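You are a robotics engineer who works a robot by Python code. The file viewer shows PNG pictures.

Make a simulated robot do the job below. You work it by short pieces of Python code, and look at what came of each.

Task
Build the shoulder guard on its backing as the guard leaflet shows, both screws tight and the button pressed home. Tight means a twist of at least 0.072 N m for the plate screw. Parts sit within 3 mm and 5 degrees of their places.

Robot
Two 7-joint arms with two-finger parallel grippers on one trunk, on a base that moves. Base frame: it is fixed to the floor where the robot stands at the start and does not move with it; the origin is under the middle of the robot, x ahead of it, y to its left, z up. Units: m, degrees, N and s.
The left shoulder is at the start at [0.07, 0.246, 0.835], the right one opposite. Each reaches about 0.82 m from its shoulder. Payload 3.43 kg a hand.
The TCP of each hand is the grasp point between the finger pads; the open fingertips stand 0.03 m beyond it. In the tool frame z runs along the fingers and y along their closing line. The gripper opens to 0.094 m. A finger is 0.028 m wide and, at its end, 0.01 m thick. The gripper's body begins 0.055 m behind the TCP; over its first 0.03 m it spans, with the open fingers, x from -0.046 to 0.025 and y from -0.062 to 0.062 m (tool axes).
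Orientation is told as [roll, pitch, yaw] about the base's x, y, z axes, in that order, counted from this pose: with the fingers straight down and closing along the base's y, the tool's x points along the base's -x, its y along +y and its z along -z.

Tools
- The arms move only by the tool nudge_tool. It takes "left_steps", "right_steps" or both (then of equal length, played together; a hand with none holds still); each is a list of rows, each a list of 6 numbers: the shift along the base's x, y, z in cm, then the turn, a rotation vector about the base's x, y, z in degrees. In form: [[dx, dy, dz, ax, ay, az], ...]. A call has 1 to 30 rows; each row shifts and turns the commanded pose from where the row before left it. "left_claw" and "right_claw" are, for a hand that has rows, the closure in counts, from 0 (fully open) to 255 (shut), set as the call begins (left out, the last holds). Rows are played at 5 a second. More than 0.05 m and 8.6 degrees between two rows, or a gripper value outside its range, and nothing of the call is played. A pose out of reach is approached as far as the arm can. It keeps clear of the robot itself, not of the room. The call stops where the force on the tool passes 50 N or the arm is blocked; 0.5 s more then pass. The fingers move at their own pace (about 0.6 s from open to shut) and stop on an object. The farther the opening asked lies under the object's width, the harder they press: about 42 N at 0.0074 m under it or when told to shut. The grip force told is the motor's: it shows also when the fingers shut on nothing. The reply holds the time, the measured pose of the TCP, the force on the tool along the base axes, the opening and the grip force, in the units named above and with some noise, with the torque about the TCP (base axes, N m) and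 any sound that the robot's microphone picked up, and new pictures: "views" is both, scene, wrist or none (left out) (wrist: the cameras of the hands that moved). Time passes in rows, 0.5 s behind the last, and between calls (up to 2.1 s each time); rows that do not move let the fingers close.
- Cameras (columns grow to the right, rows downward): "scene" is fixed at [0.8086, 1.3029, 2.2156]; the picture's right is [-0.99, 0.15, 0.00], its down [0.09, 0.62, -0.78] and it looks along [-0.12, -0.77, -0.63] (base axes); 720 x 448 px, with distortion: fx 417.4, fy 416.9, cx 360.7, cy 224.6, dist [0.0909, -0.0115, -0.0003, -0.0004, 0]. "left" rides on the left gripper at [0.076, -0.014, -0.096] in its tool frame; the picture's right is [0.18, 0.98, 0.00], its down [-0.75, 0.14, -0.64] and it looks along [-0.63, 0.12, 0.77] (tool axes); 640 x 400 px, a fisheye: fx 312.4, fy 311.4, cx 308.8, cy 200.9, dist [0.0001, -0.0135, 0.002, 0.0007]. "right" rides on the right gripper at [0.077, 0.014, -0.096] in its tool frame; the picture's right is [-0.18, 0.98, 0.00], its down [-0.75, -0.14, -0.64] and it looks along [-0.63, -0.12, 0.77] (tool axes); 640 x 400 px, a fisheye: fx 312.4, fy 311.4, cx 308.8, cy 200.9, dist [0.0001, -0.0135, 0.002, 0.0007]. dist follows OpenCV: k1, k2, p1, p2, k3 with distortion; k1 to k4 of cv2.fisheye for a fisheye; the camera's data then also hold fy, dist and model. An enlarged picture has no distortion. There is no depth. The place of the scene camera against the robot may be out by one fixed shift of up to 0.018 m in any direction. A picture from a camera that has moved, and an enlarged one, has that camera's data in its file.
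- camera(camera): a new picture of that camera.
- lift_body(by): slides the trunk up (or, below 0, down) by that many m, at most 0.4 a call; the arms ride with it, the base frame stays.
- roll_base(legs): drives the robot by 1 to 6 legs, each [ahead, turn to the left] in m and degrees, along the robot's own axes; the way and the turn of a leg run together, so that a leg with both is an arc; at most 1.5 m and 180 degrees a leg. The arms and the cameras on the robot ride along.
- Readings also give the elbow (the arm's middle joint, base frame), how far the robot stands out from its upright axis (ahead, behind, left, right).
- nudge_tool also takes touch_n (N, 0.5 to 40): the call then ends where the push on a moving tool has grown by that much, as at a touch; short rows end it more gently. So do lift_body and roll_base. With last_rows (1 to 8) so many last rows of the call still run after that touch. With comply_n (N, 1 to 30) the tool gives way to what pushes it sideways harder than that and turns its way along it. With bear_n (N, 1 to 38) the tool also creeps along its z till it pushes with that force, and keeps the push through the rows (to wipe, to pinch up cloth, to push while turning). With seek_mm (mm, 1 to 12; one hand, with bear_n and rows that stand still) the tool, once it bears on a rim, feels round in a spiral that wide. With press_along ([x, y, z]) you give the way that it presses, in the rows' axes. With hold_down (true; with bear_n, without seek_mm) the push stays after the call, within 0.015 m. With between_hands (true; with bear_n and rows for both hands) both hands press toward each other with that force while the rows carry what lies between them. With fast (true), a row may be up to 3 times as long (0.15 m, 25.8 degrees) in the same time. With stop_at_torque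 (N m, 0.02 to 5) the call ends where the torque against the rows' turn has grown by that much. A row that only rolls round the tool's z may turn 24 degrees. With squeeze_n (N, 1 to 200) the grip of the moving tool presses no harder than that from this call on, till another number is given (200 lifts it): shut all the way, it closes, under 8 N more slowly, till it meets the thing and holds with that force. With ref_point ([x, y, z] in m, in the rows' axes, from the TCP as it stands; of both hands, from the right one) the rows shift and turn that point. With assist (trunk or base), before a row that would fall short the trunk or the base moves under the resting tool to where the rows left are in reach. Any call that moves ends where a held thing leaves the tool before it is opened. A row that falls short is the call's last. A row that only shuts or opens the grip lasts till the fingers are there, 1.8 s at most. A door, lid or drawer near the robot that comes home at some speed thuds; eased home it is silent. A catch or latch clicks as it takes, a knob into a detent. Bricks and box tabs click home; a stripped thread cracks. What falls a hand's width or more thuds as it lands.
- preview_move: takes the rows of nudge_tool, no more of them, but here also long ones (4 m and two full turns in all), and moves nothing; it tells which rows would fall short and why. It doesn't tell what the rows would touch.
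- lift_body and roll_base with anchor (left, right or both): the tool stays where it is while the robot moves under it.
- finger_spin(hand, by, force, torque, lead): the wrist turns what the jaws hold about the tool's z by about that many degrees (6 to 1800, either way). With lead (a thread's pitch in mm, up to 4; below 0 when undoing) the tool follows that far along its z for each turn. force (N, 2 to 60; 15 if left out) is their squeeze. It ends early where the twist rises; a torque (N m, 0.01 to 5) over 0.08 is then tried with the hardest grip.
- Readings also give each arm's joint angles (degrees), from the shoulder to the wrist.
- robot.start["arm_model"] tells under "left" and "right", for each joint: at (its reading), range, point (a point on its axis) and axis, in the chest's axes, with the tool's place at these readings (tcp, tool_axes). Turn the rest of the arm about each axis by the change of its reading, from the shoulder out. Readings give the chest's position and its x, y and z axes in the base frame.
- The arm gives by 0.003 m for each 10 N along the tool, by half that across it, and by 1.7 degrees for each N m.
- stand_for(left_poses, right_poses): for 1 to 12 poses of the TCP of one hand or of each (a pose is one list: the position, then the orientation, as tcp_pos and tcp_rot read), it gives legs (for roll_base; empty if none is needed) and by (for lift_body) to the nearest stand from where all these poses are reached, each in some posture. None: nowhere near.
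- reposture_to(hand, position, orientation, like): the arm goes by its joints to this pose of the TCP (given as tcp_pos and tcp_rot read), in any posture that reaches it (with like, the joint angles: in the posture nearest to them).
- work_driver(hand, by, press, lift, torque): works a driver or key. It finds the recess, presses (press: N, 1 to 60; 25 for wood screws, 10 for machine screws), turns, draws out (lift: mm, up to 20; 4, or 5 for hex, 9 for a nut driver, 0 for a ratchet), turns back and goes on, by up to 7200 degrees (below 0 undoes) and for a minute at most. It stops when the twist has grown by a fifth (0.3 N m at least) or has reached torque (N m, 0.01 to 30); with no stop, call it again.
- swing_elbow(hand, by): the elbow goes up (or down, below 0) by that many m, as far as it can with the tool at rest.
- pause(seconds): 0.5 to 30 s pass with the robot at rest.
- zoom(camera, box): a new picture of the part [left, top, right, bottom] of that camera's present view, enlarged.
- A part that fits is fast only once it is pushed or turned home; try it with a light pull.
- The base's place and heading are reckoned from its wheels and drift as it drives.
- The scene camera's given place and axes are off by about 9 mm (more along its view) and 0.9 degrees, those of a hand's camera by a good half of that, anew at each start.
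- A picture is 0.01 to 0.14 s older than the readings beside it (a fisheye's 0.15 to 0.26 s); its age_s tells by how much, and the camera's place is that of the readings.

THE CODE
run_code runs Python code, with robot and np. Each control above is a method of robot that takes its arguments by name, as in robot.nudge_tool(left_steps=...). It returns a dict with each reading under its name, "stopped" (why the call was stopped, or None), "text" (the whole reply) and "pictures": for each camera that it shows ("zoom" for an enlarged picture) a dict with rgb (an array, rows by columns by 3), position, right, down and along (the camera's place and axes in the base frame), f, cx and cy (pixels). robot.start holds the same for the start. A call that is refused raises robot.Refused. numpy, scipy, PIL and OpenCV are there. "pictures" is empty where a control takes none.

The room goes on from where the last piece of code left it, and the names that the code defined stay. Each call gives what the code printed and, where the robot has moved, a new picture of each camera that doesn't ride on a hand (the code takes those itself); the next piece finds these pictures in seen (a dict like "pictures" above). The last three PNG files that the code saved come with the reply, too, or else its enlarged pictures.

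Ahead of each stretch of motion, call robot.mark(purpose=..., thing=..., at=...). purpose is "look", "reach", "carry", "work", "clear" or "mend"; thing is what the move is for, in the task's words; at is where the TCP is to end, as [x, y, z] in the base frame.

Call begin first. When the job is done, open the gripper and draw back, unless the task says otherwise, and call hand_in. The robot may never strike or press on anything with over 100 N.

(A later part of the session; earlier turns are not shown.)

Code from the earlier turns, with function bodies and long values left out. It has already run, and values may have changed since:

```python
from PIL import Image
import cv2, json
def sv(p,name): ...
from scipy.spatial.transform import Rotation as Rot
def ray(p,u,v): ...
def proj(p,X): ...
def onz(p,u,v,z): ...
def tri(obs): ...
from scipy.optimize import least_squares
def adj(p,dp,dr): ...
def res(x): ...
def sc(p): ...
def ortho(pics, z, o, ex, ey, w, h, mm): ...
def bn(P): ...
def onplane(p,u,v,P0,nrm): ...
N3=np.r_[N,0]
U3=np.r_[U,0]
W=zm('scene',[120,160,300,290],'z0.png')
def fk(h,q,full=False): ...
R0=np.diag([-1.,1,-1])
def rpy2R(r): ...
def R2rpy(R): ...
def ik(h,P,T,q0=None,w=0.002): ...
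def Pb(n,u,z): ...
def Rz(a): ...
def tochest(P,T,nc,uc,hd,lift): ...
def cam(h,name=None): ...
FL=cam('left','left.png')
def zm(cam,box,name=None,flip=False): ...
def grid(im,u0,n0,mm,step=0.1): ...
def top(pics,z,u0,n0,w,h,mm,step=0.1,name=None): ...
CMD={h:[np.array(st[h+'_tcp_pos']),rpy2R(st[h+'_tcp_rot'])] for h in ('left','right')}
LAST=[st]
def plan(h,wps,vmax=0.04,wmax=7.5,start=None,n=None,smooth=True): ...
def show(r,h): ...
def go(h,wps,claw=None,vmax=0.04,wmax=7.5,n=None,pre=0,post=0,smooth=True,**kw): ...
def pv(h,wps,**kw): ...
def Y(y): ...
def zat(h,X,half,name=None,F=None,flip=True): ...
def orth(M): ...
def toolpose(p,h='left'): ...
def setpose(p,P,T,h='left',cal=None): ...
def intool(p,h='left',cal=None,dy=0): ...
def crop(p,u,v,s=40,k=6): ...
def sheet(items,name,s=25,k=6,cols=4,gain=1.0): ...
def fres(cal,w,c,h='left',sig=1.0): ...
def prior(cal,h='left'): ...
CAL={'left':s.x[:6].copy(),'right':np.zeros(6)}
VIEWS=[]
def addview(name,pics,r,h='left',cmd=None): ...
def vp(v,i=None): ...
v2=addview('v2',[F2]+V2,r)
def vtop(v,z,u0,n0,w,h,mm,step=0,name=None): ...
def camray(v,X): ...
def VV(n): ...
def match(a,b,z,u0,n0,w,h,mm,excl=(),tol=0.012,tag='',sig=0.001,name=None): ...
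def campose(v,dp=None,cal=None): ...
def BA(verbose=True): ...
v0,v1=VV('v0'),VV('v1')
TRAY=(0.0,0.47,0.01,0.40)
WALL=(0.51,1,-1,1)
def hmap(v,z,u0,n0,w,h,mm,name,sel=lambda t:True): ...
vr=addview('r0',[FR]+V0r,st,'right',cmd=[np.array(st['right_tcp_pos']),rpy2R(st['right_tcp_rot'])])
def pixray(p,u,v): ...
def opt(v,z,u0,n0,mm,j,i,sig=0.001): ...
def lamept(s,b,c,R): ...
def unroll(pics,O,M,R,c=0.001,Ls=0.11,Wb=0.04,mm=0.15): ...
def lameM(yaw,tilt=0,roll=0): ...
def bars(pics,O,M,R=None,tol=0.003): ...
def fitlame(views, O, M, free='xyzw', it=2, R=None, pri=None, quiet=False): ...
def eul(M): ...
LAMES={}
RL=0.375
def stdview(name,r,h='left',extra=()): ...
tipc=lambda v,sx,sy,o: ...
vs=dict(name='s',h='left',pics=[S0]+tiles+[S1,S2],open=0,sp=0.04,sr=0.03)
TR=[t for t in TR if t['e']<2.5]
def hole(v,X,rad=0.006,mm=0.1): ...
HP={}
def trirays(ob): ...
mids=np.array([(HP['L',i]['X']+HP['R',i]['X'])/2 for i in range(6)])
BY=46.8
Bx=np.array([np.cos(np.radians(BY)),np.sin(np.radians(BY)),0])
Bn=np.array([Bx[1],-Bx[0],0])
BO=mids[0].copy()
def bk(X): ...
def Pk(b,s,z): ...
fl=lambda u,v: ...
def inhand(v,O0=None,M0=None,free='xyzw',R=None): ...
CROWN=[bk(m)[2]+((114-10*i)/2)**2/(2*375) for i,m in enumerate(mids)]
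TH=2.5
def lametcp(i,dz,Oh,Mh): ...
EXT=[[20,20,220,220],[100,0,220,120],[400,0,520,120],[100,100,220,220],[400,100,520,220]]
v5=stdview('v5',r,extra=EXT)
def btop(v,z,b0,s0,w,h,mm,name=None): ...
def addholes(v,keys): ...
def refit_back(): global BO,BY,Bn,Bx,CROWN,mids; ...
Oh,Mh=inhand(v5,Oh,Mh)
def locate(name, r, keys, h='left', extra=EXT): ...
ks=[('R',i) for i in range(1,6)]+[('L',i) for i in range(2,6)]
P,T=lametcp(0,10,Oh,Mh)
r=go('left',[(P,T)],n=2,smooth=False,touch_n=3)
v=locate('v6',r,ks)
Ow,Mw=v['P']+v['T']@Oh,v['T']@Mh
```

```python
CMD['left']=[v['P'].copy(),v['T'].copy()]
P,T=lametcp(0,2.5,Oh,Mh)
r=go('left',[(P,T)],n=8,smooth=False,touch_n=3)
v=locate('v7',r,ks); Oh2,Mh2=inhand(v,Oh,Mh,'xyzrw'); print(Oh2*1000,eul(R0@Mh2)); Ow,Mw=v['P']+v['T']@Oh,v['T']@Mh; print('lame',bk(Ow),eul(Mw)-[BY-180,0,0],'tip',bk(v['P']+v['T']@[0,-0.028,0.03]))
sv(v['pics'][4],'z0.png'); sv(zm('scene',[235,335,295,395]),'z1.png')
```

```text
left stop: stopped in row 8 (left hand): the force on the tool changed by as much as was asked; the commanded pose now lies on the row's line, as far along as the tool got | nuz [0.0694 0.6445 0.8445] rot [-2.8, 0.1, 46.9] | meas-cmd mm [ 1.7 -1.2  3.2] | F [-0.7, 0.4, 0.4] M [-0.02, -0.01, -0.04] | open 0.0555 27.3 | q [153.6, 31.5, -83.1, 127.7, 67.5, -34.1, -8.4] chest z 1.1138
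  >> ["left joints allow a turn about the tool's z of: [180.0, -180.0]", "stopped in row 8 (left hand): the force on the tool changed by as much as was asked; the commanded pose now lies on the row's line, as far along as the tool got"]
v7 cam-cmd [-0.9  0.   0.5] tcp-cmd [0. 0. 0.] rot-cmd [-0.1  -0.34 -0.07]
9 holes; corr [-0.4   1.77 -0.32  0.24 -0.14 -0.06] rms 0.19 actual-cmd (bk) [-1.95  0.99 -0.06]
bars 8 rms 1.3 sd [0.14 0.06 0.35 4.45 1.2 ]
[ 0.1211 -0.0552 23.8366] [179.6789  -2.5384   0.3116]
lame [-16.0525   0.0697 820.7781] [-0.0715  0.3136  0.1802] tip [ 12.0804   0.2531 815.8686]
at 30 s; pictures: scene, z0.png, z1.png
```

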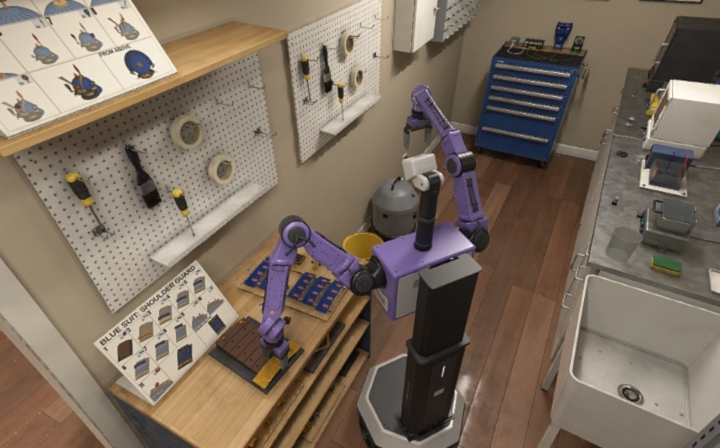

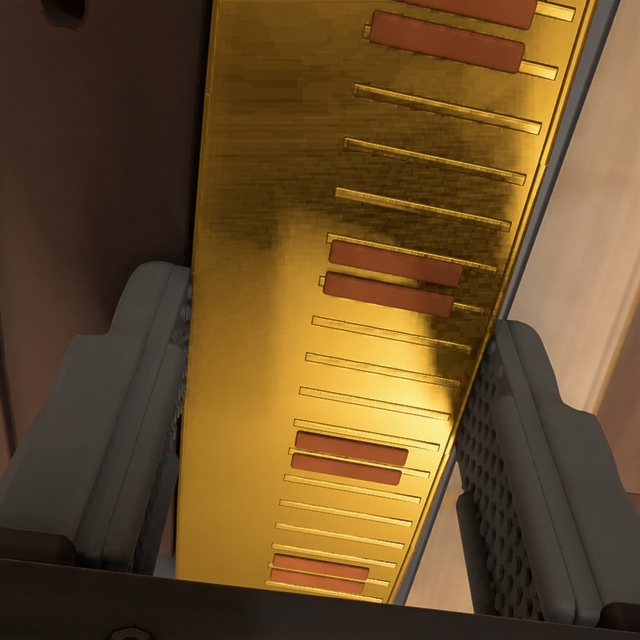

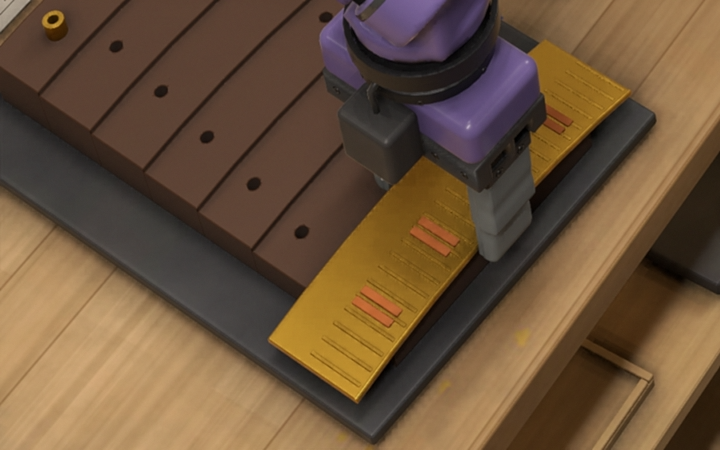

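```python
CMD['left']=[v['P'].copy(),v['T'].copy()]
robot.mark(purpose='clear',thing='gold lame',at=list(v['P']+[0,0,0.001]))
r=go('left',[(v['P']+[0,0,0.0006],v['T'])],n=1,smooth=False,claw=70,post=1)
v=locate('v8',r,ks)
O,M=fitlame([vp(v)],Pk(-16,0,CROWN[0]+TH),lameM(BY-180),'xyzrw',it=3); print(bk(O),eul(M)-[BY-180,0,0])
sv(v['pics'][4],'z0.png'); ps=zm('scene',[235,335,295,395],'z1.png')
Image.fromarray(unroll(vp(v),O,M,RL,c=0,mm=0.2,Wb=0.045,Ls=0.11)[0]).save('z2.png')
```

```text
left stop: None | nuz [0.0675 0.6456 0.845 ] rot [-2.8, 0.1, 46.9] | meas-cmd mm [-0.1 -0.1 -0. ] | F [-0.7, -0.4, -0.1] M [0.03, -0.01, 0.0] | open 0.068 0.1 | q [153.7, 31.4, -83.2, 127.9, 67.6, -34.0, -8.6] chest z 1.1138
  >> ["left joints allow a turn about the tool's z of: [180.0, -180.0]"]
v8 cam-cmd [ 0.7 -0.5 -0.2] tcp-cmd [-0.1 -0.1 -0. ] rot-cmd [0.04 0.1  0.01]
9 holes; corr [-0.51  0.55 -0.55  0.36 -0.31  0.39] rms 0.2 actual-cmd (bk) [-0.42 -0.23 -0.69]
bars 8 rms 0.64 sd [0.13 0.06 0.32 3.99 1.18]
[-16.3119  -0.6671 816.1733] [ 0.0242 -0.      0.2965]
at 31 s; pictures: scene, z0.png, z1.png, z2.png
```

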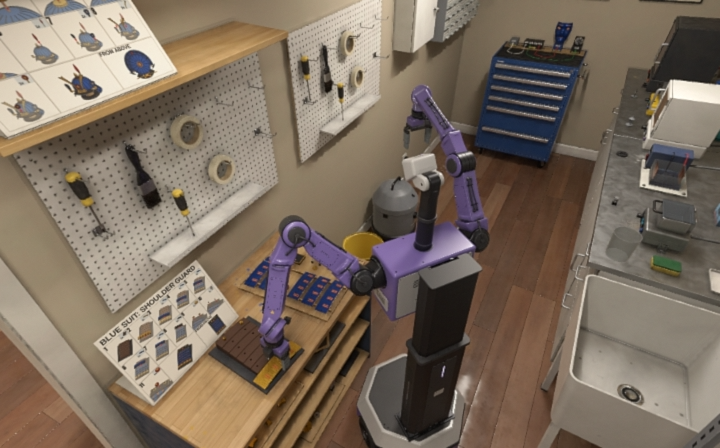

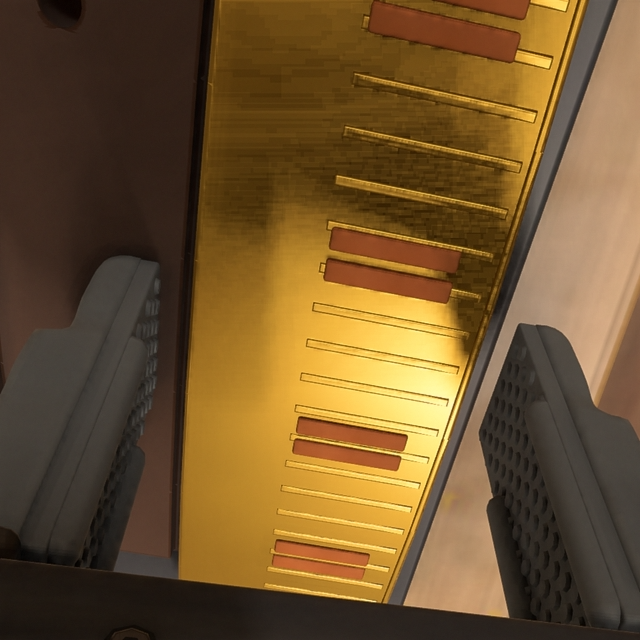

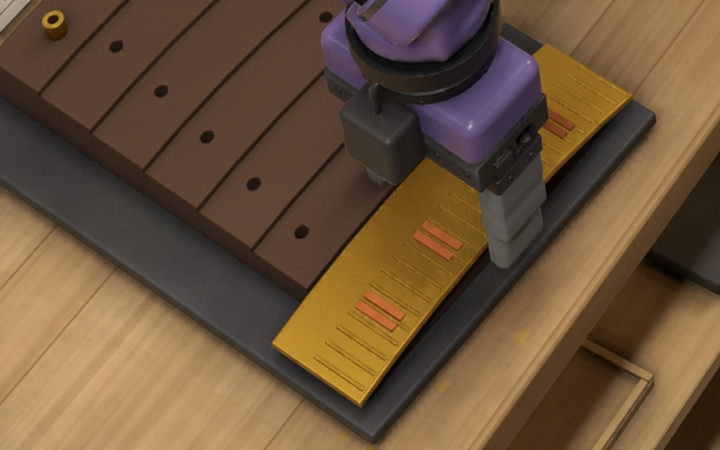

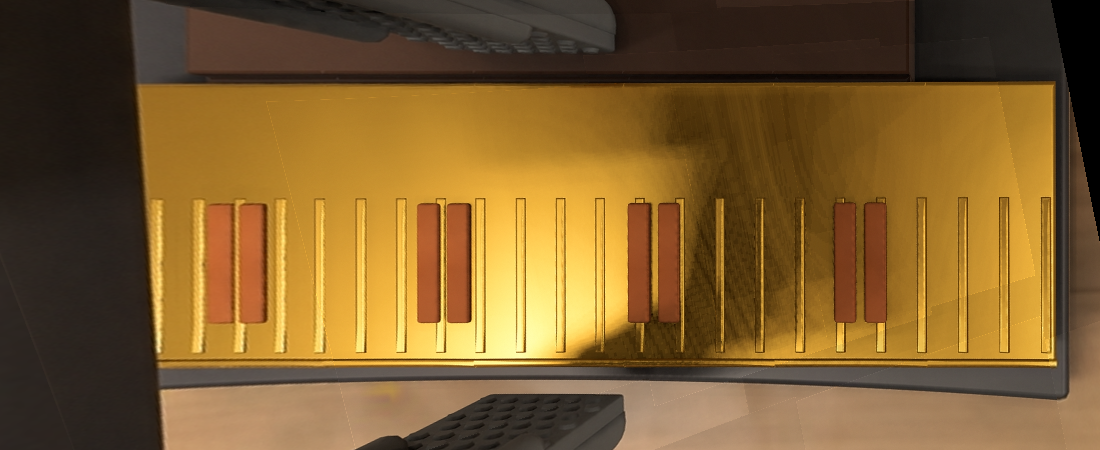

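```python
TH=3.4; PLACED={0:(O,M)}
w=setpose(W,vs['P'],vs['T'],'left',CAL['left'])
a=onplane(w,152,333,Pb(0.535,0,0),N3); c1=onplane(w,218,371,a,U3); a2=onplane(w,492,76,Pb(0.535,0,0),N3); c2=onplane(w,551,102,a2,U3); print(bn(a),bn(c1),bn(a2),bn(c2))
im=cv2.resize(FL['rgb'],None,fx=1.5,fy=1.5)
for p,q in ((c1,c2),(a,a2)):
    for uv in proj(vp(v0,0),np.linspace(p,q,30)): cv2.circle(im,(int(uv[0]*1.5),int(uv[1]*1.5)),2,(0,255,0),-1)
Image.fromarray(im).save('z0.png')
for k in 'ABCDE':
    O,M=LAMES[k]; O,M=fitlame([vp(v) for v in (v0,v1,v2,vr,vs)],O+[0,0,0.001],lameM(eul(M)[0]),'xyzw',it=3); LAMES[k]=(O,M); print(k,bn(O),eul(M))
Image.fromarray(np.vstack([unroll(vp(vs),*LAMES[k],RL,c=0,mm=0.25,Wb=0.032)[0] for k in 'AEBDC'])).save('z1.png')
```

```text
[0.535  0.6699 1.1703] [0.4491 0.6699 1.1547] [0.535  0.126  1.1578] [0.444  0.126  1.1458]
bars 12 rms 0.94 sd [0.32 0.36 0.5  5.13]
A [0.4209 0.2843 0.8071] [-124.8847    0.        0.    ]
bars 24 rms 0.42 sd [0.18 0.18 0.31 2.73]
B [0.3485 0.2872 0.8074] [-124.3403    0.        0.    ]
bars 30 rms 0.6 sd [0.14 0.08 0.21 1.75]
C [0.2045 0.2809 0.8078] [-124.5237    0.        0.    ]
bars 12 rms 0.91 sd [0.26 0.16 0.6  3.91]
D [0.1328 0.2718 0.8075] [-124.6099    0.        0.    ]
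bars 9 rms 0.9 sd [0.27 0.21 0.68 4.2 ]
E [0.0606 0.2686 0.8072] [-124.4025    0.        0.    ]
at 31 s; pictures: z0.png, z1.png
```

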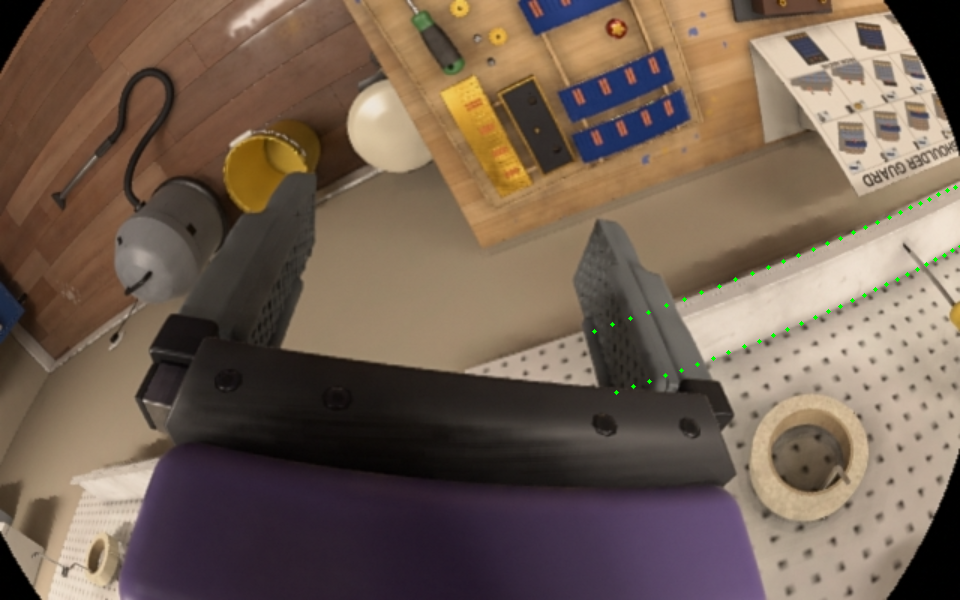

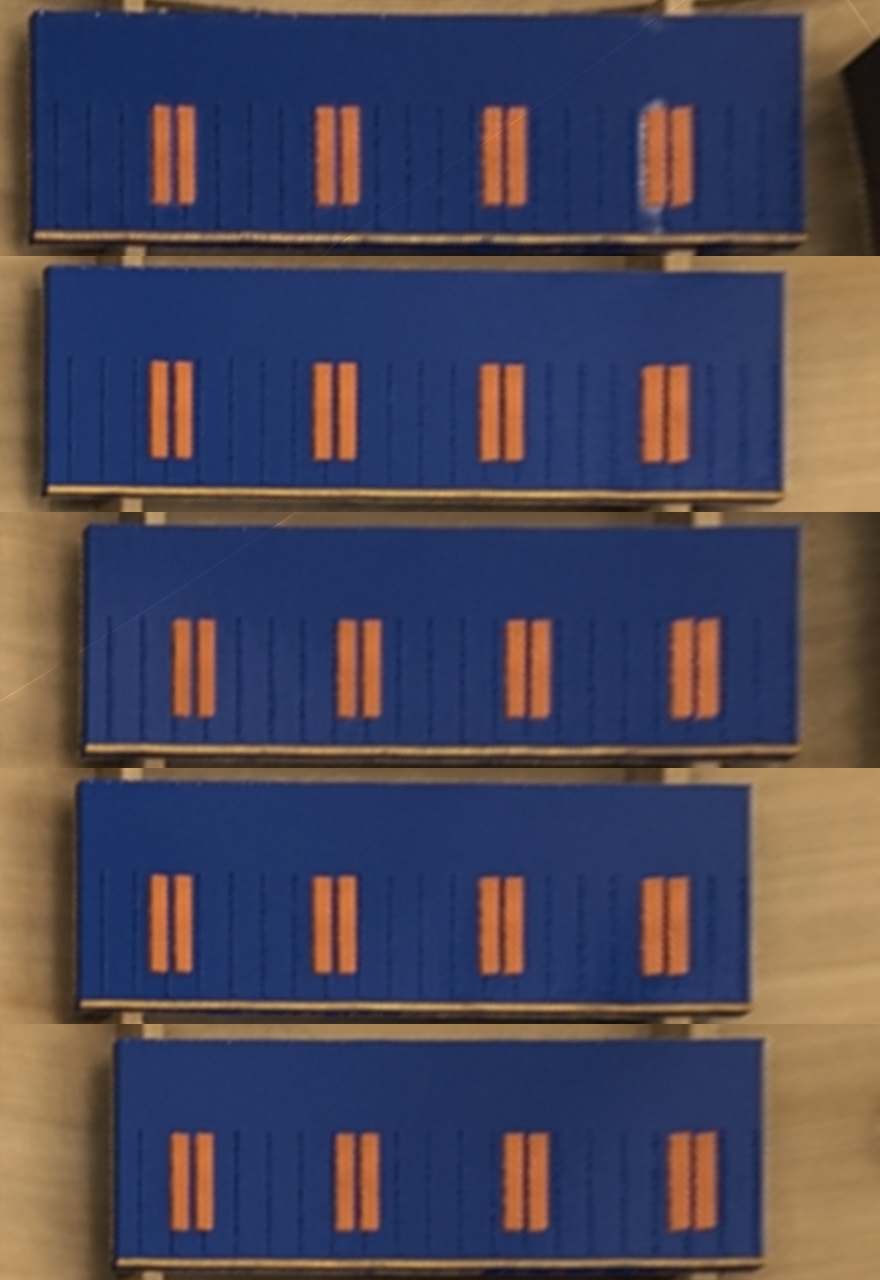

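```python
for k in 'ADE':
    O,M=LAMES[k]; O,M=fitlame([vp(v) for v in (v0,v1,v2,vr,vs)],O+M@[-0.006,0,0],M,'xyzw',it=3); LAMES[k]=(O,M); print(k,bn(O),eul(M))
def grasp_pose(k,up=0.0,zin=0.026):
    O,M=LAMES[k]; return O+[0,0,zin+up],Y(eul(M)[0]+180)
P0,T0=CMD['left']; P,T=grasp_pose('A',0.03)
w=[(P0+[0,0,0.03],T0),(Pb(0.12,0.58,0.89),Y(49)),(Pb(0.33,0.35,0.875),T),(P,T)]
print(pv('left',w+[grasp_pose('A')]))
robot.mark(purpose='reach',thing='longest blue lame',at=list(grasp_pose('A')[0]))
r=go('left',w,claw=87)
v=stdview('a1',r,extra=EXT)
O,M=fitlame([vp(v)],*LAMES['A'],'xyzw',it=3,pri=[0.003,0.003,0.003,0.02]); print(bn(O),eul(M))
sv(v['pics'][0],'left.png'); Image.fromarray(unroll(vp(v),O,M,RL,c=0,mm=0.2,Wb=0.055,Ls=0.11)[0]).save('z2.png')
```

```text
bars 24 rms 0.67 sd [0.22 0.25 0.36 2.92]
A [0.4204 0.2903 0.8077] [-124.4233    0.        0.    ]
bars 23 rms 0.7 sd [0.19 0.12 0.38 2.6 ]
D [0.1324 0.2778 0.8074] [-124.5544    0.        0.    ]
bars 17 rms 0.53 sd [0.2  0.14 0.42 2.61]
E [0.0603 0.2746 0.8075] [-124.4889    0.        0.    ]
every row is in reach
left stop: None | nuz [0.4202 0.2906 0.8633] rot [-0.1, 0.1, 55.4] | meas-cmd mm [-0.1  0.4 -0.4] | F [-0.1, -0.2, 0.6] M [-0.02, 0.01, -0.03] | open 0.0622 0.1 | q [109.4, 6.2, -42.0, 60.2, 63.8, -73.5, 104.5] chest z 1.1138
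  >> ["left joints allow a turn about the tool's z of: [320.0, -70.0]"]
a1 cam-cmd [ 0.6 -1.2 -2.1] tcp-cmd [-0.1  0.4 -0.4] rot-cmd [-0.14  0.06 -0.12]
bars 8 rms 0.9 sd [0.11 0.07 0.26 1.28]
[0.4209 0.2896 0.8103] [-124.6695    0.        0.    ]
at 35 s; pictures: scene, left.png, z2.png
```

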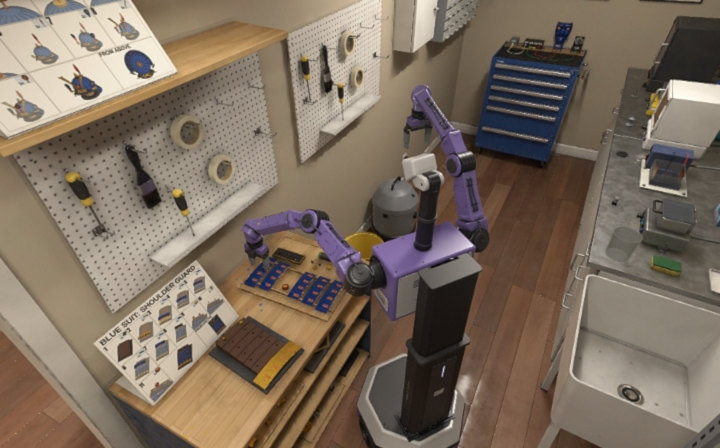

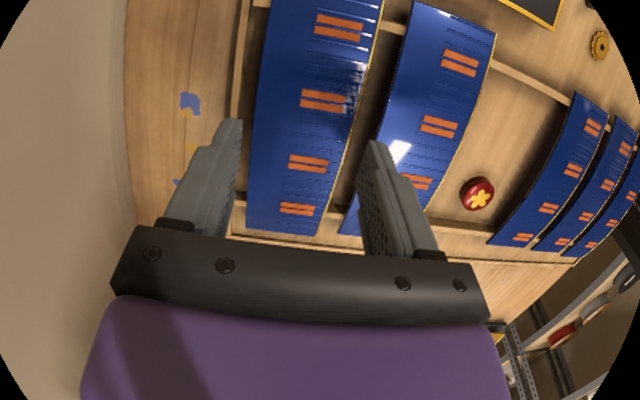

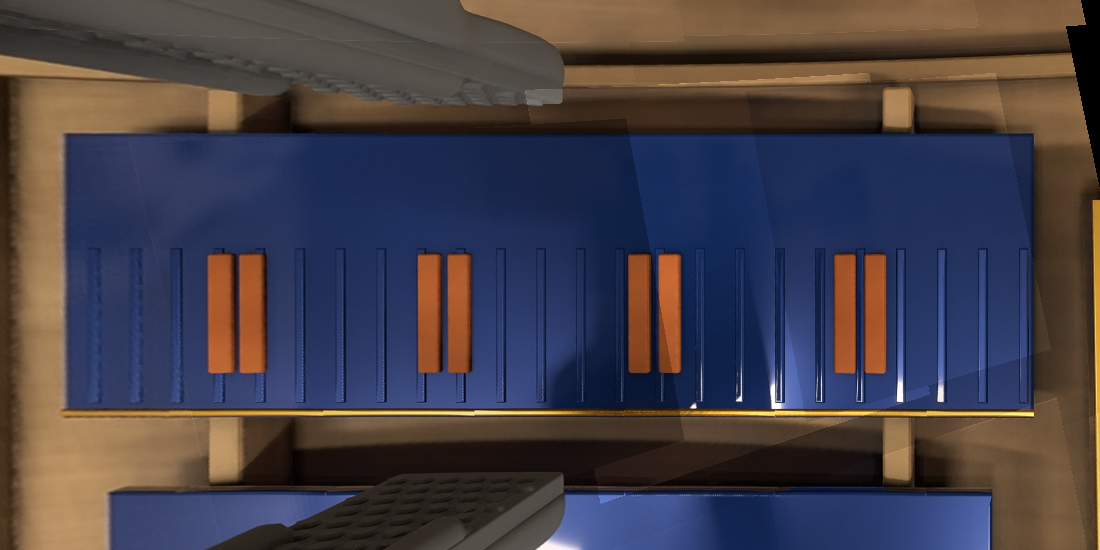

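```python
a1=v; a1['sp']=0.001
EXG=[(0.24,0.47,0.03,0.115)]
for b in (v0,v1,v2):
    t1=match(a1,b,0.803,0.42,0.5,850,1000,0.5,tag='tray',tol=0.005,excl=EXG)
    t2=match(a1,b,0.7783,0.55,0.53,900,900,0.5,excl=[TRAY,WALL,(0,0.6,0.49,1)],tag='bench',tol=0.005); print(len(t1),len(t2)); TR+=t1+t2
BA(); TR=[t for t in TR if t['e']<2.5]; refit_back()
for R in (0.35,0.375,0.40):
    O,M=fitlame([vp(a1)],*LAMES['A'],'xyzw',it=3,R=R); print(R,bn(O),eul(M))
    O,M=fitlame([vp(x) for x in (a1,v0,v1,v2,vr,vs)],*LAMES['A'],'xyzrw',it=3,R=R); print(R,bn(O),eul(M))
    O,M=fitlame([vp(x) for x in (a1,v0,v1,v2,vr,vs)],*LAMES['B'],'xyzrw',it=3,R=R); print(R,'B',bn(O),eul(M))
print(bn(a1['P']),bn(a1['cmd'][0]))
hmap(a1,0.803,0.40,0.48,1000,1000,0.3,'z0.png',lambda t:t['obs'][0][0]=='a1')
```

```text
18 5
12 5
11 6
cal L [  5.21   0.46 -10.92 -11.38  -0.43  -1.12] +- [0.42 0.17 0.61 0.91 1.01 0.9 ] 
cal R [-13.98   4.79  12.77  -2.09  -5.36   4.49] FW [27.2835  0.7859] bench [ 0.7784 -0.0003  0.    ] 0.0009 tracks 928 med e 0.12 bad 2
  v0 [-0.2  0.  -0.2  0.1  0.   1. ]
  v1 [-1.  -0.3  1.4  2.5 -0.1 -1. ]
  v2 [ 0.9  1.1 -0.2 -3.1 -0.3 -3.1]
  r0 [-0.1 -0.1 -0.1 -0.3  0.2  0.1]
  v3 [ 0.6 -0.4 -0.1 -0.1  0.3  1.2]
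  v4 [-0.3 -0.4 -0.4  0.5  0.8  0.8]
  s [ 36.8  -7.8  -2.5   0.3  -3.  -18.9]
  v5 [ 0.2 -0.   0.4 -0.  -0.2 -0.3]
  a1 [-0.1  0.1 -0.9  0.7  0.7  0.6]
BY 46.796273174909174 [0.0849 0.6437 0.    ] [812.7 816.  819.4 822.5 825.6 828.7] [array([ -0. ,  57. , 808.4]), array([ -0. , -57. , 808.4]), array([180.1,  32. , 827.3]), array([180. , -32. , 827.3])]
bars 8 rms 1.16 sd [0.13 0.07 0.33 1.48]
0.35 [0.4207 0.2896 0.8097] [-124.6832    0.        0.    ]
bars 32 rms 0.98 sd [0.09 0.06 0.17 3.   1.37]
0.35 [0.4205 0.29   0.8086] [-124.6417   -0.0011    0.6152]
bars 29 rms 1.1 sd [0.09 0.13 0.23 4.96 2.74]
0.35 B [0.3482 0.2868 0.8085] [-124.2772   -0.       -0.0532]
bars 8 rms 0.94 sd [0.12 0.07 0.27 1.31]
0.375 [0.4207 0.2896 0.8095] [-124.6273    0.        0.    ]
bars 32 rms 0.89 sd [0.09 0.06 0.15 2.4  1.32]
0.375 [0.4205 0.29   0.8084] [-124.6304   -0.0008    0.5091]
bars 31 rms 0.98 sd [0.08 0.09 0.16 3.43 2.08]
0.375 B [0.3483 0.2868 0.8084] [-124.3219   -0.0001    0.164 ]
bars 8 rms 0.81 sd [0.11 0.07 0.24 1.25]
0.4 [0.4207 0.2897 0.8092] [-124.6042    0.        0.    ]
bars 33 rms 0.89 sd [0.09 0.06 0.14 2.09 1.28]
0.4 [0.4205 0.2901 0.8082] [-124.6187   -0.0007    0.4138]
bars 29 rms 0.94 sd [0.08 0.11 0.21 4.48 2.43]
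0.4 B [0.3482 0.2869 0.8085] [-124.2221    0.0005    0.4819]
[0.4204 0.2899 0.8616] [0.4204 0.2903 0.8637]
at 35 s; pictures: z0.png
```

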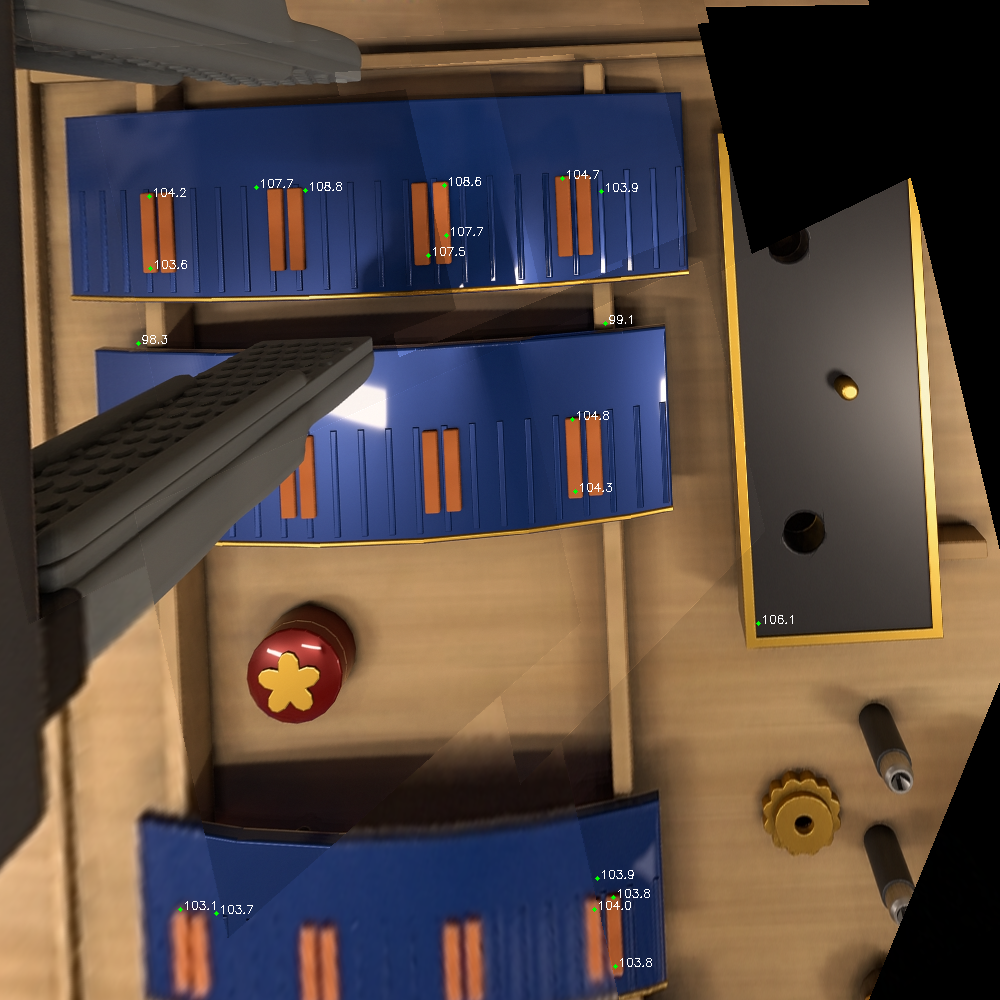

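```python
a1['pics']+=[zat('left',Pb(0.225,0.13,0.795),0.04,'z0.png'),zat('left',Pb(0.27,0.305,0.79),0.03,'z1.png')]
O,M=fitlame([vp(x) for x in (a1,v0,v1,v2,vr,vs)],*LAMES['A'],'xyzw',it=3); LAMES['A']=(O,M)
CMD['left']=[a1['P'].copy(),a1['T'].copy()]
r=go('left',[grasp_pose('A',0,0.0262)],vmax=0.02)
v=stdview('a2',r); VIEWS.pop()
O,M=inhand(v,v['T'].T@(O-v['P']),v['T'].T@M); print(O*1000,eul(R0@M)); sv(v['pics'][4],'z2.png')
```

```text
bars 33 rms 1.08 sd [0.08 0.06 0.15 1.39]
left stop: None | nuz [0.4194 0.2907 0.8339] rot [-0.2, 0.1, 55.4] | meas-cmd mm [-1.   0.6 -0.6] | F [0.1, 0.2, -0.1] M [-0.02, -0.02, 0.0] | open 0.0622 0.1 | q [105.8, 6.3, -42.4, 59.2, 65.9, -71.4, 102.9] chest z 1.1148
  >> ["left joints allow a turn about the tool's z of: [320.0, -70.0]"]
a2 cam-cmd [-0.4 -0.3 -1.2] tcp-cmd [-1.   0.6 -0.6] rot-cmd [-0.17 -0.05  0.12]
bars 8 rms 1.12 sd [0.11 0.06 0.21 1.16]
[ 1.0218 -0.6539 26.0255] [179.8307  -0.1404   0.1141]
at 36 s; pictures: scene, z0.png, z1.png, z2.png
```

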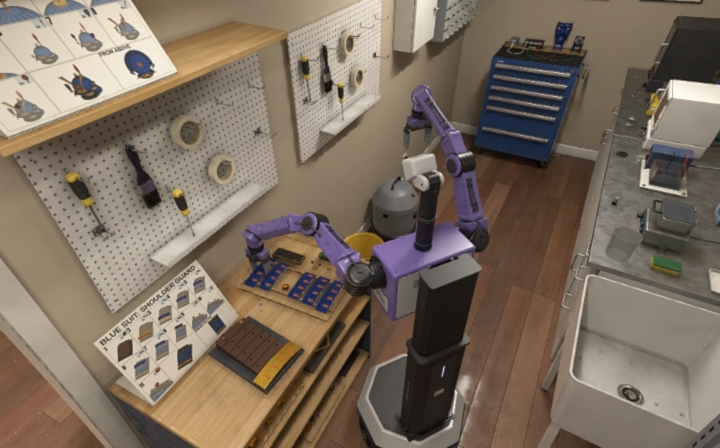

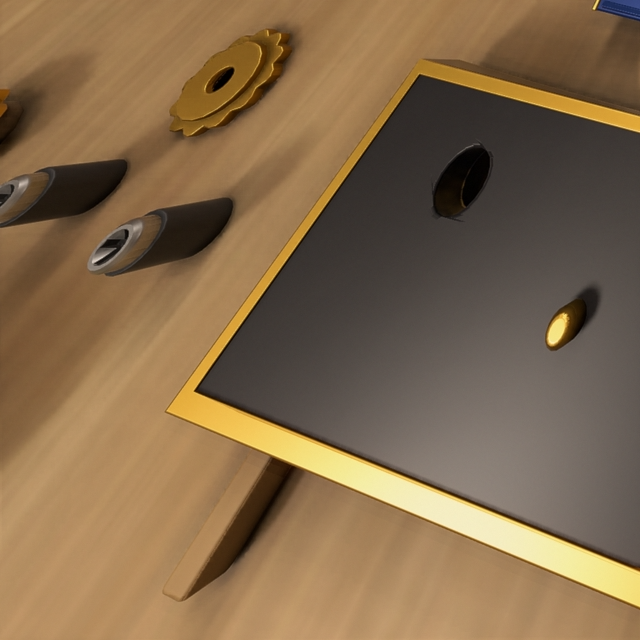

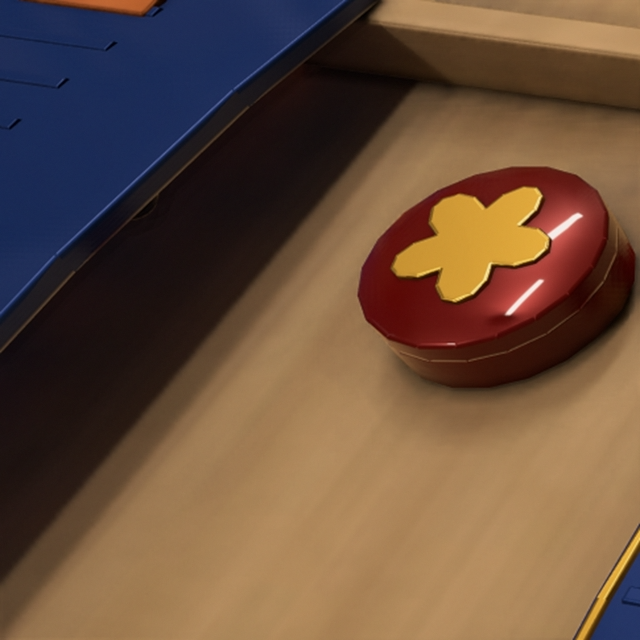

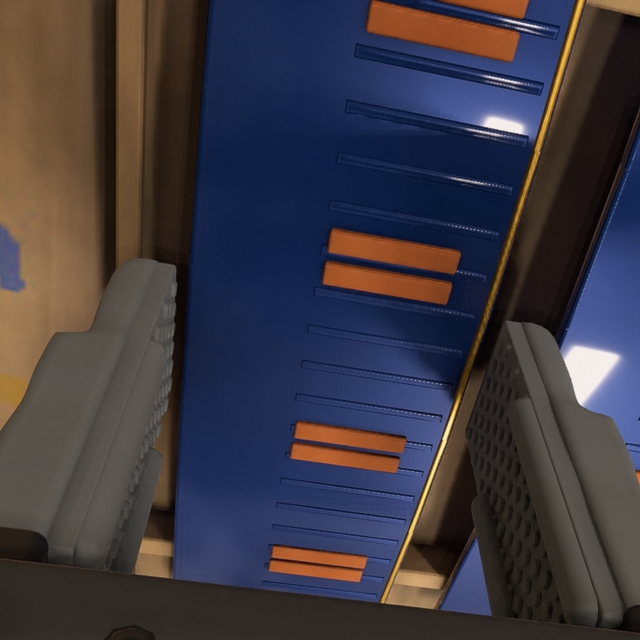

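```python
def grip(sq=30,h='left'):
    r=robot.nudge_tool(**{h+'_steps':[[0]*6],h+'_claw':255},squeeze_n=sq); LAST.append(r); show(r,h); return r
r=grip()
v=stdview('a3',r); VIEWS.pop(); Oh,Mh=inhand(v,O,M); print(Oh*1000,eul(R0@Mh))
assert 0.054<r['left_opening']<0.057
P0,T0=CMD['left']; P,T=lametcp(1,13,Oh,Mh)
w=[(P0+[0,0,0.03],T0),(Pb(0.31,0.33,0.895),T0),(Pb(0.15,0.57,0.895),T),(P+[0,0,0.02],T),(P,T)]
print(pv('left',w))
robot.mark(purpose='carry',thing='longest blue lame to the second row',at=list(lametcp(1,4,Oh,Mh)[0]))
r=go('left',w,vmax=0.035)
def keys_for(i): return [('R',j) for j in range(i+1,6)]+[('L',j) for j in range(i+2,6)]
def check(i,r,name):
    global Oh,Mh
    v=locate(name,r,keys_for(i)); Oh,Mh=inhand(v,Oh,Mh); Ow,Mw=v['P']+v['T']@Oh,v['T']@Mh
    print('in hand',Oh*1000,'| lame off its place',bk(Ow)-[36*i-16,0,CROWN[i]+TH],eul(Mw)-[BY-180,0,0],'tip over next step',bk(v['P']+v['T']@[0,-0.028,0.03])[2]-CROWN[i]-3.2)
    CMD['left']=[v['P'].copy(),v['T'].copy()]; return v
v=check(1,r,'a4'); sv(v['pics'][0],'left.png')
```

```text
left stop: None | nuz [0.4193 0.2904 0.8338] rot [-0.2, 0.1, 55.4] | meas-cmd mm [-1.2  0.3 -0.7] | F [-1.1, -0.4, 0.0] M [0.04, -0.01, -0.01] | open 0.056 27.2 | q [105.9, 6.2, -42.3, 59.3, 65.9, -71.3, 102.8] chest z 1.1148
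  >> ["left joints allow a turn about the tool's z of: [320.0, -70.0]"]
a3 cam-cmd [-0.5 -0.5 -1.3] tcp-cmd [-1.2  0.3 -0.7] rot-cmd [-0.18 -0.06  0.12]
bars 8 rms 1.34 sd [0.11 0.07 0.22 1.33]
[ 0.9312 -0.1443 24.9845] [179.8605  -0.1403   0.1141]
every row is in reach
left stop: None | nuz [0.1037 0.6441 0.8609] rot [0.1, 0.4, 47.2] | meas-cmd mm [-1.   1.6  3.5] | F [0.3, 0.4, -0.5] M [-0.01, -0.02, 0.03] | open 0.056 27.7 | q [147.3, 28.0, -78.1, 122.2, 61.5, -41.3, 8.6] chest z 1.1148
  >> ["left joints allow a turn about the tool's z of: [200.0, -170.0]"]
a4 cam-cmd [-0.2  1.9  3.4] tcp-cmd [-1.   1.6  3.5] rot-cmd [-0.06  0.38  0.33]
7 holes; corr [-0.05 -0.03  0.43 -0.65  0.4   0.27] rms 0.36 actual-cmd (bk) [-0.82  1.59  3.89]
bars 8 rms 0.95 sd [0.11 0.05 0.21 0.99]
in hand [ 0.8924 -0.2258 25.0156] | lame off its place [-0.8353  1.4812 16.8638] [ 0.3347 -0.2292 -0.3506] tip over next step 12.028632609626289
at 41 s; pictures: scene, left.png
```

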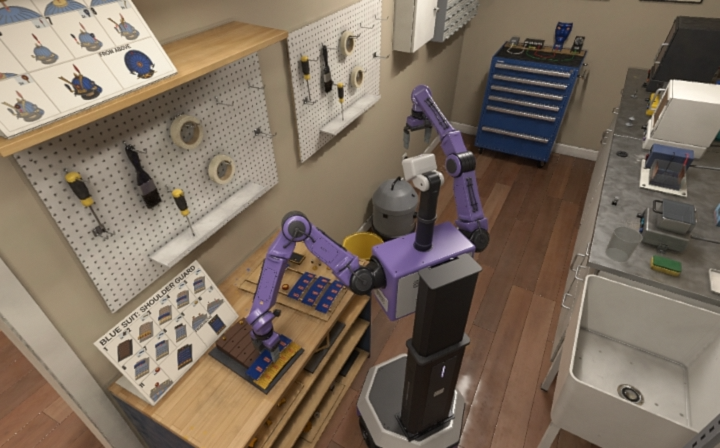

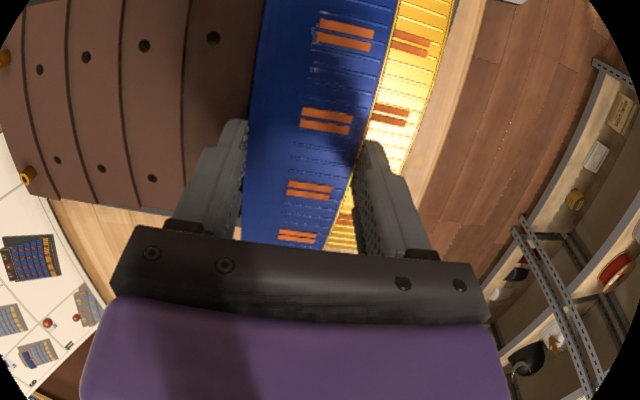

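```python
def lower(i,name,dz0=11):
    rows=plan('left',[lametcp(i,dz0,Oh,Mh)],n=2,smooth=False); P,T=lametcp(i,1.5,Oh,Mh)
    rows+=plan('left',[(P,T)],n=7,smooth=False,start=lametcp(i,dz0,Oh,Mh))
    r=robot.nudge_tool(left_steps=rows,touch_n=3); LAST.append(r); CMD['left']=[P,T]; show(r,'left')
    return check(i,r,name)
v=lower(1,'a5'); sv(v['pics'][4],'z0.png')
```

```text
left stop: stopped in row 8 (left hand): the force on the tool changed by as much as was asked; the commanded pose now lies on the row's line, as far along as the tool got | nuz [0.1045 0.6416 0.8499] rot [0.0, -0.2, 46.8] | meas-cmd mm [-0.1 -0.9  4. ] | F [-0.3, 0.9, 0.4] M [-0.01, 0.03, 0.03] | open 0.056 27.5 | q [147.5, 29.4, -76.7, 122.5, 61.9, -38.1, 6.4] chest z 1.1147
  >> ["left joints allow a turn about the tool's z of: [200.0, -170.0]", "stopped in row 8 (left hand): the force on the tool changed by as much as was asked; the commanded pose now lies on the row's line, as far along as the tool got"]
a5 cam-cmd [-0.8  0.   4.4] tcp-cmd [-0.1 -0.9  4. ] rot-cmd [ 0.31 -0.14 -0.12]
7 holes; corr [-0.17 -0.29 -0.52 -1.16  0.02  0.53] rms 0.35 actual-cmd (bk) [-0.32 -0.81  3.68]
bars 8 rms 0.79 sd [0.1  0.05 0.2  0.97]
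in hand [ 0.8754 -0.1781 25.0456] | lame off its place [-0.3967 -0.6743  5.1429] [-0.127  -0.0631  0.2743] tip over next step 0.42879451387595946
at 43 s; pictures: scene, z0.png
```

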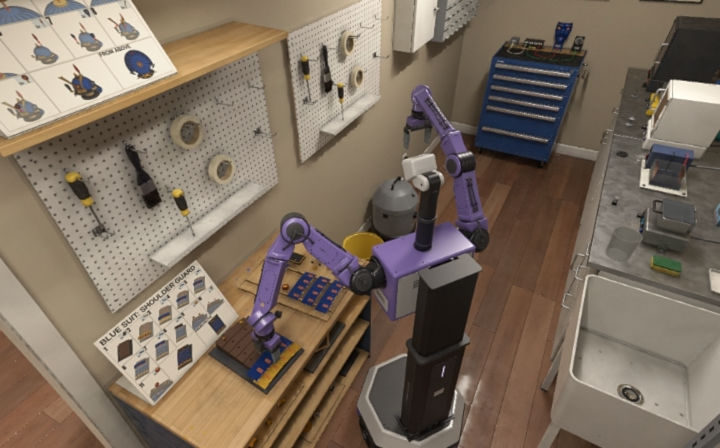

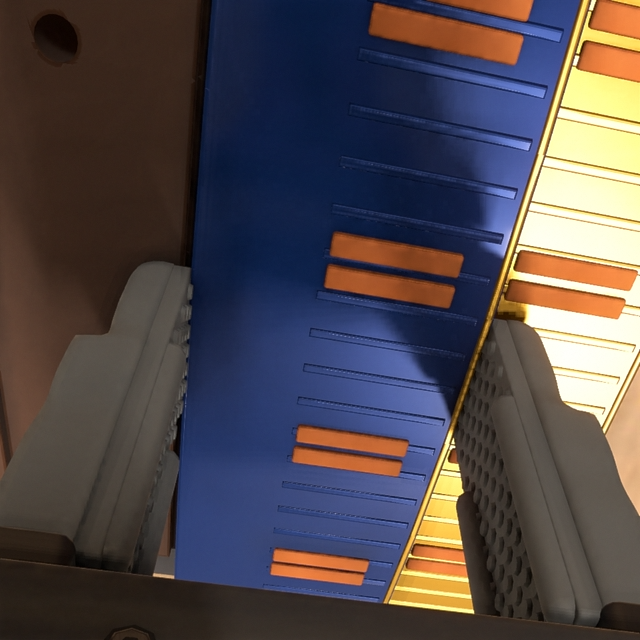

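```python
def release(i,name,claw=87):
    P,T=CMD['left']; robot.mark(purpose='clear',thing='blue lame',at=list(P))
    r=go('left',[(P+[0,0,0.0003],T)],n=1,smooth=False,claw=claw,post=1)
    v=locate(name,r,keys_for(i)); CMD['left']=[v['P'].copy(),v['T'].copy()]
    O,M=fitlame([vp(v)],Pk(36*i-16,0,CROWN[i]+TH),lameM(BY-180),'xyzw',it=3); PLACED[i]=(O,M)
    print('seated off',bk(O)-[36*i-16,0,CROWN[i]+TH],eul(M)-[BY-180,0,0])
    Image.fromarray(unroll(vp(v),O,M,RL,c=0,mm=0.2,Wb=0.055,Ls=0.11)[0]).save('z0.png'); zm('scene',[225,325,305,390],'z1.png'); return v
v=release(1,'a6')
```

```text
left stop: None | nuz [0.1033 0.6402 0.8504] rot [0.0, -0.2, 46.8] | meas-cmd mm [-0.9 -1.5  0.5] | F [0.0, 0.4, 1.1] M [0.0, 0.02, 0.02] | open 0.062 0.4 | q [147.5, 29.2, -76.6, 122.8, 61.9, -37.9, 6.3] chest z 1.1148
  >> ["left joints allow a turn about the tool's z of: [200.0, -170.0]"]
a6 cam-cmd [-0.6 -2.6 -0.9] tcp-cmd [-0.9 -1.5  0.5] rot-cmd [ 0.05  0.01 -0.04]
7 holes; corr [ 0.95  0.24 -0.21 -0.11 -0.05  0.31] rms 0.27 actual-cmd (bk) [ 0.05 -1.27 -0.42]
bars 8 rms 0.65 sd [0.1  0.06 0.19 1.1 ]
seated off [-0.4917 -0.546   0.5264] [-0.1378  0.      0.    ]
at 44 s; pictures: scene, z0.png, z1.png
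```

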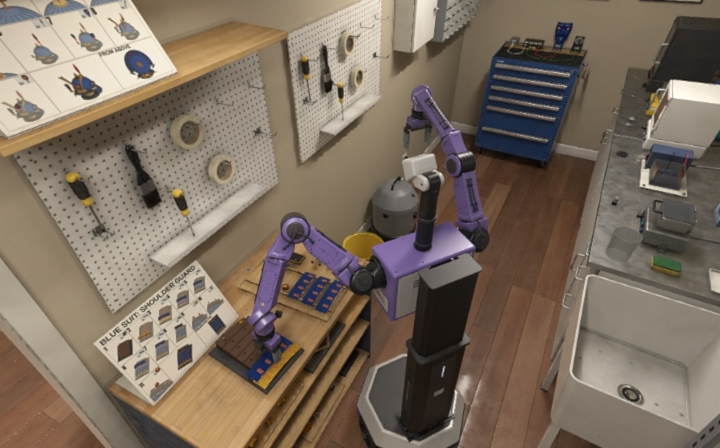

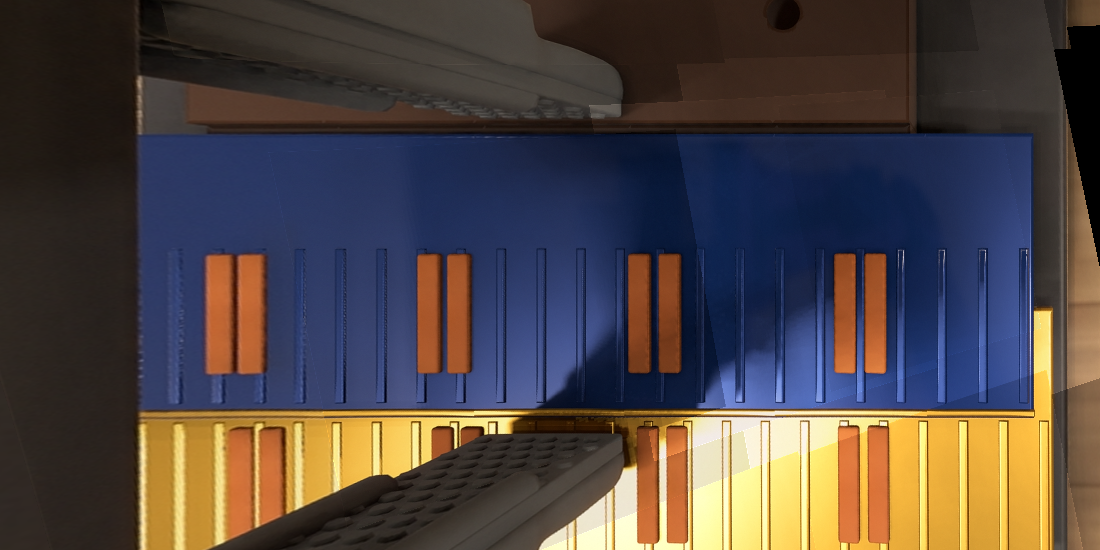

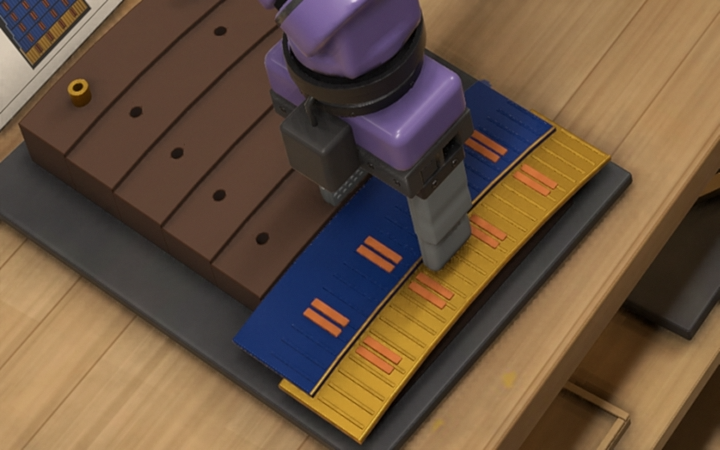

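```python
r=robot.lift_body(by=0.10); LAST.append(r); CMD['left'][0]=CMD['left'][0]+[0,0,0.10]; CMD['right'][0]=CMD['right'][0]+[0,0,0.10]; show(r,'left')
CMD['left'][0]=(CMD['left'][0]+np.array(r['left_tcp_pos']))/2
P,T=grasp_pose('E',0.025)
w=[(Pb(0.135,0.48,0.905),Y(51)),(Pb(0.10,0.32,0.875),T),(P,T)]
print(pv('left',w+[grasp_pose('E')]))
```

```text
left stop: None | nuz [0.1056 0.6388 0.9497] rot [0.0, -0.2, 46.8] | meas-cmd mm [ 1.5 -1.6  0.2] | F [-0.3, 0.0, -1.3] M [-0.01, 0.03, -0.01] | open 0.0619 0.1 | q [147.8, 29.2, -76.6, 122.9, 61.5, -37.6, 6.4] chest z 1.2152
every row is in reach
at 46 s; pictures: scene
```

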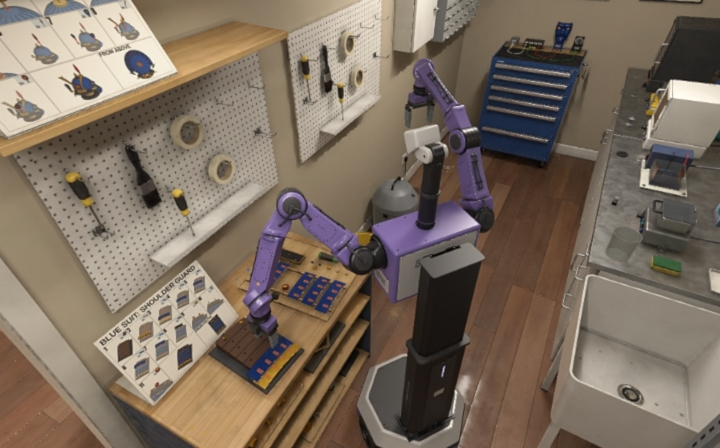

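```python
vb1=stdview('b1',r,extra=EXT); addholes(vb1,keys_for(1))
robot.mark(purpose='reach',thing='185 mm blue lame',at=list(grasp_pose('E')[0]))
r=go('left',w,vmax=0.035)
def over(k,name,r):
    v=stdview(name,r,extra=EXT); v['sp']=0.001
    O0,M0=LAMES[k]; O,M=fitlame([vp(v)],O0+[0,0,0.002],M0,'xyzw',it=3); print('single view',bn(O),eul(M),'earlier',bn(O0),eul(M0))
    sv(v['pics'][0],'left.png'); Image.fromarray(unroll(vp(v),O,M,RL,c=0,mm=0.2,Wb=0.055,Ls=0.11)[0]).save('z2.png')
    return v,O,M
ve,O,M=over('E','e1',r)
```

```text
b1 cam-cmd [-0.6 -0.4 -2.5] tcp-cmd [ 0.8 -0.8  0.1] rot-cmd [-0.01 -0.03 -0.03]
('R', 2) [ 1.54 -0.82  0.  ] 7.0 | ('R', 3) [ 1.53 -0.92  0.  ] 6.9 | ('R', 4) [ 1.42 -0.96  0.  ] 6.9 | ('R', 5) [ 1.46 -0.97  0.  ] 7.0 | ('L', 3) [ 1.54 -0.99  0.  ] 6.8 | ('L', 4) [ 1.48 -0.96  0.  ] 6.8 | ('L', 5) [ 1.42 -1.04  0.  ] 6.8 | 
left stop: None | nuz [0.0603 0.2734 0.8585] rot [-0.3, 0.0, 55.5] | meas-cmd mm [-0.1 -1.2  0. ] | F [0.8, -0.7, -0.6] M [0.0, 0.01, -0.03] | open 0.0619 0.1 | q [132.5, 30.1, 1.5, 138.0, 60.0, 26.6, 35.5] chest z 1.2151
  >> ["left joints allow a turn about the tool's z of: [320.0, -180.0]"]
e1 cam-cmd [ 0.3 -1.3 -0.5] tcp-cmd [-0.1 -1.2  0. ] rot-cmd [-0.21 -0.23  0.02]
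bars 8 rms 0.69 sd [0.1  0.06 0.21 1.13]
single view [0.06   0.2726 0.809 ] [-124.7444    0.        0.    ] earlier [0.0603 0.2746 0.8075] [-124.4889    0.        0.    ]
at 49 s; pictures: scene, left.png, z2.png
```

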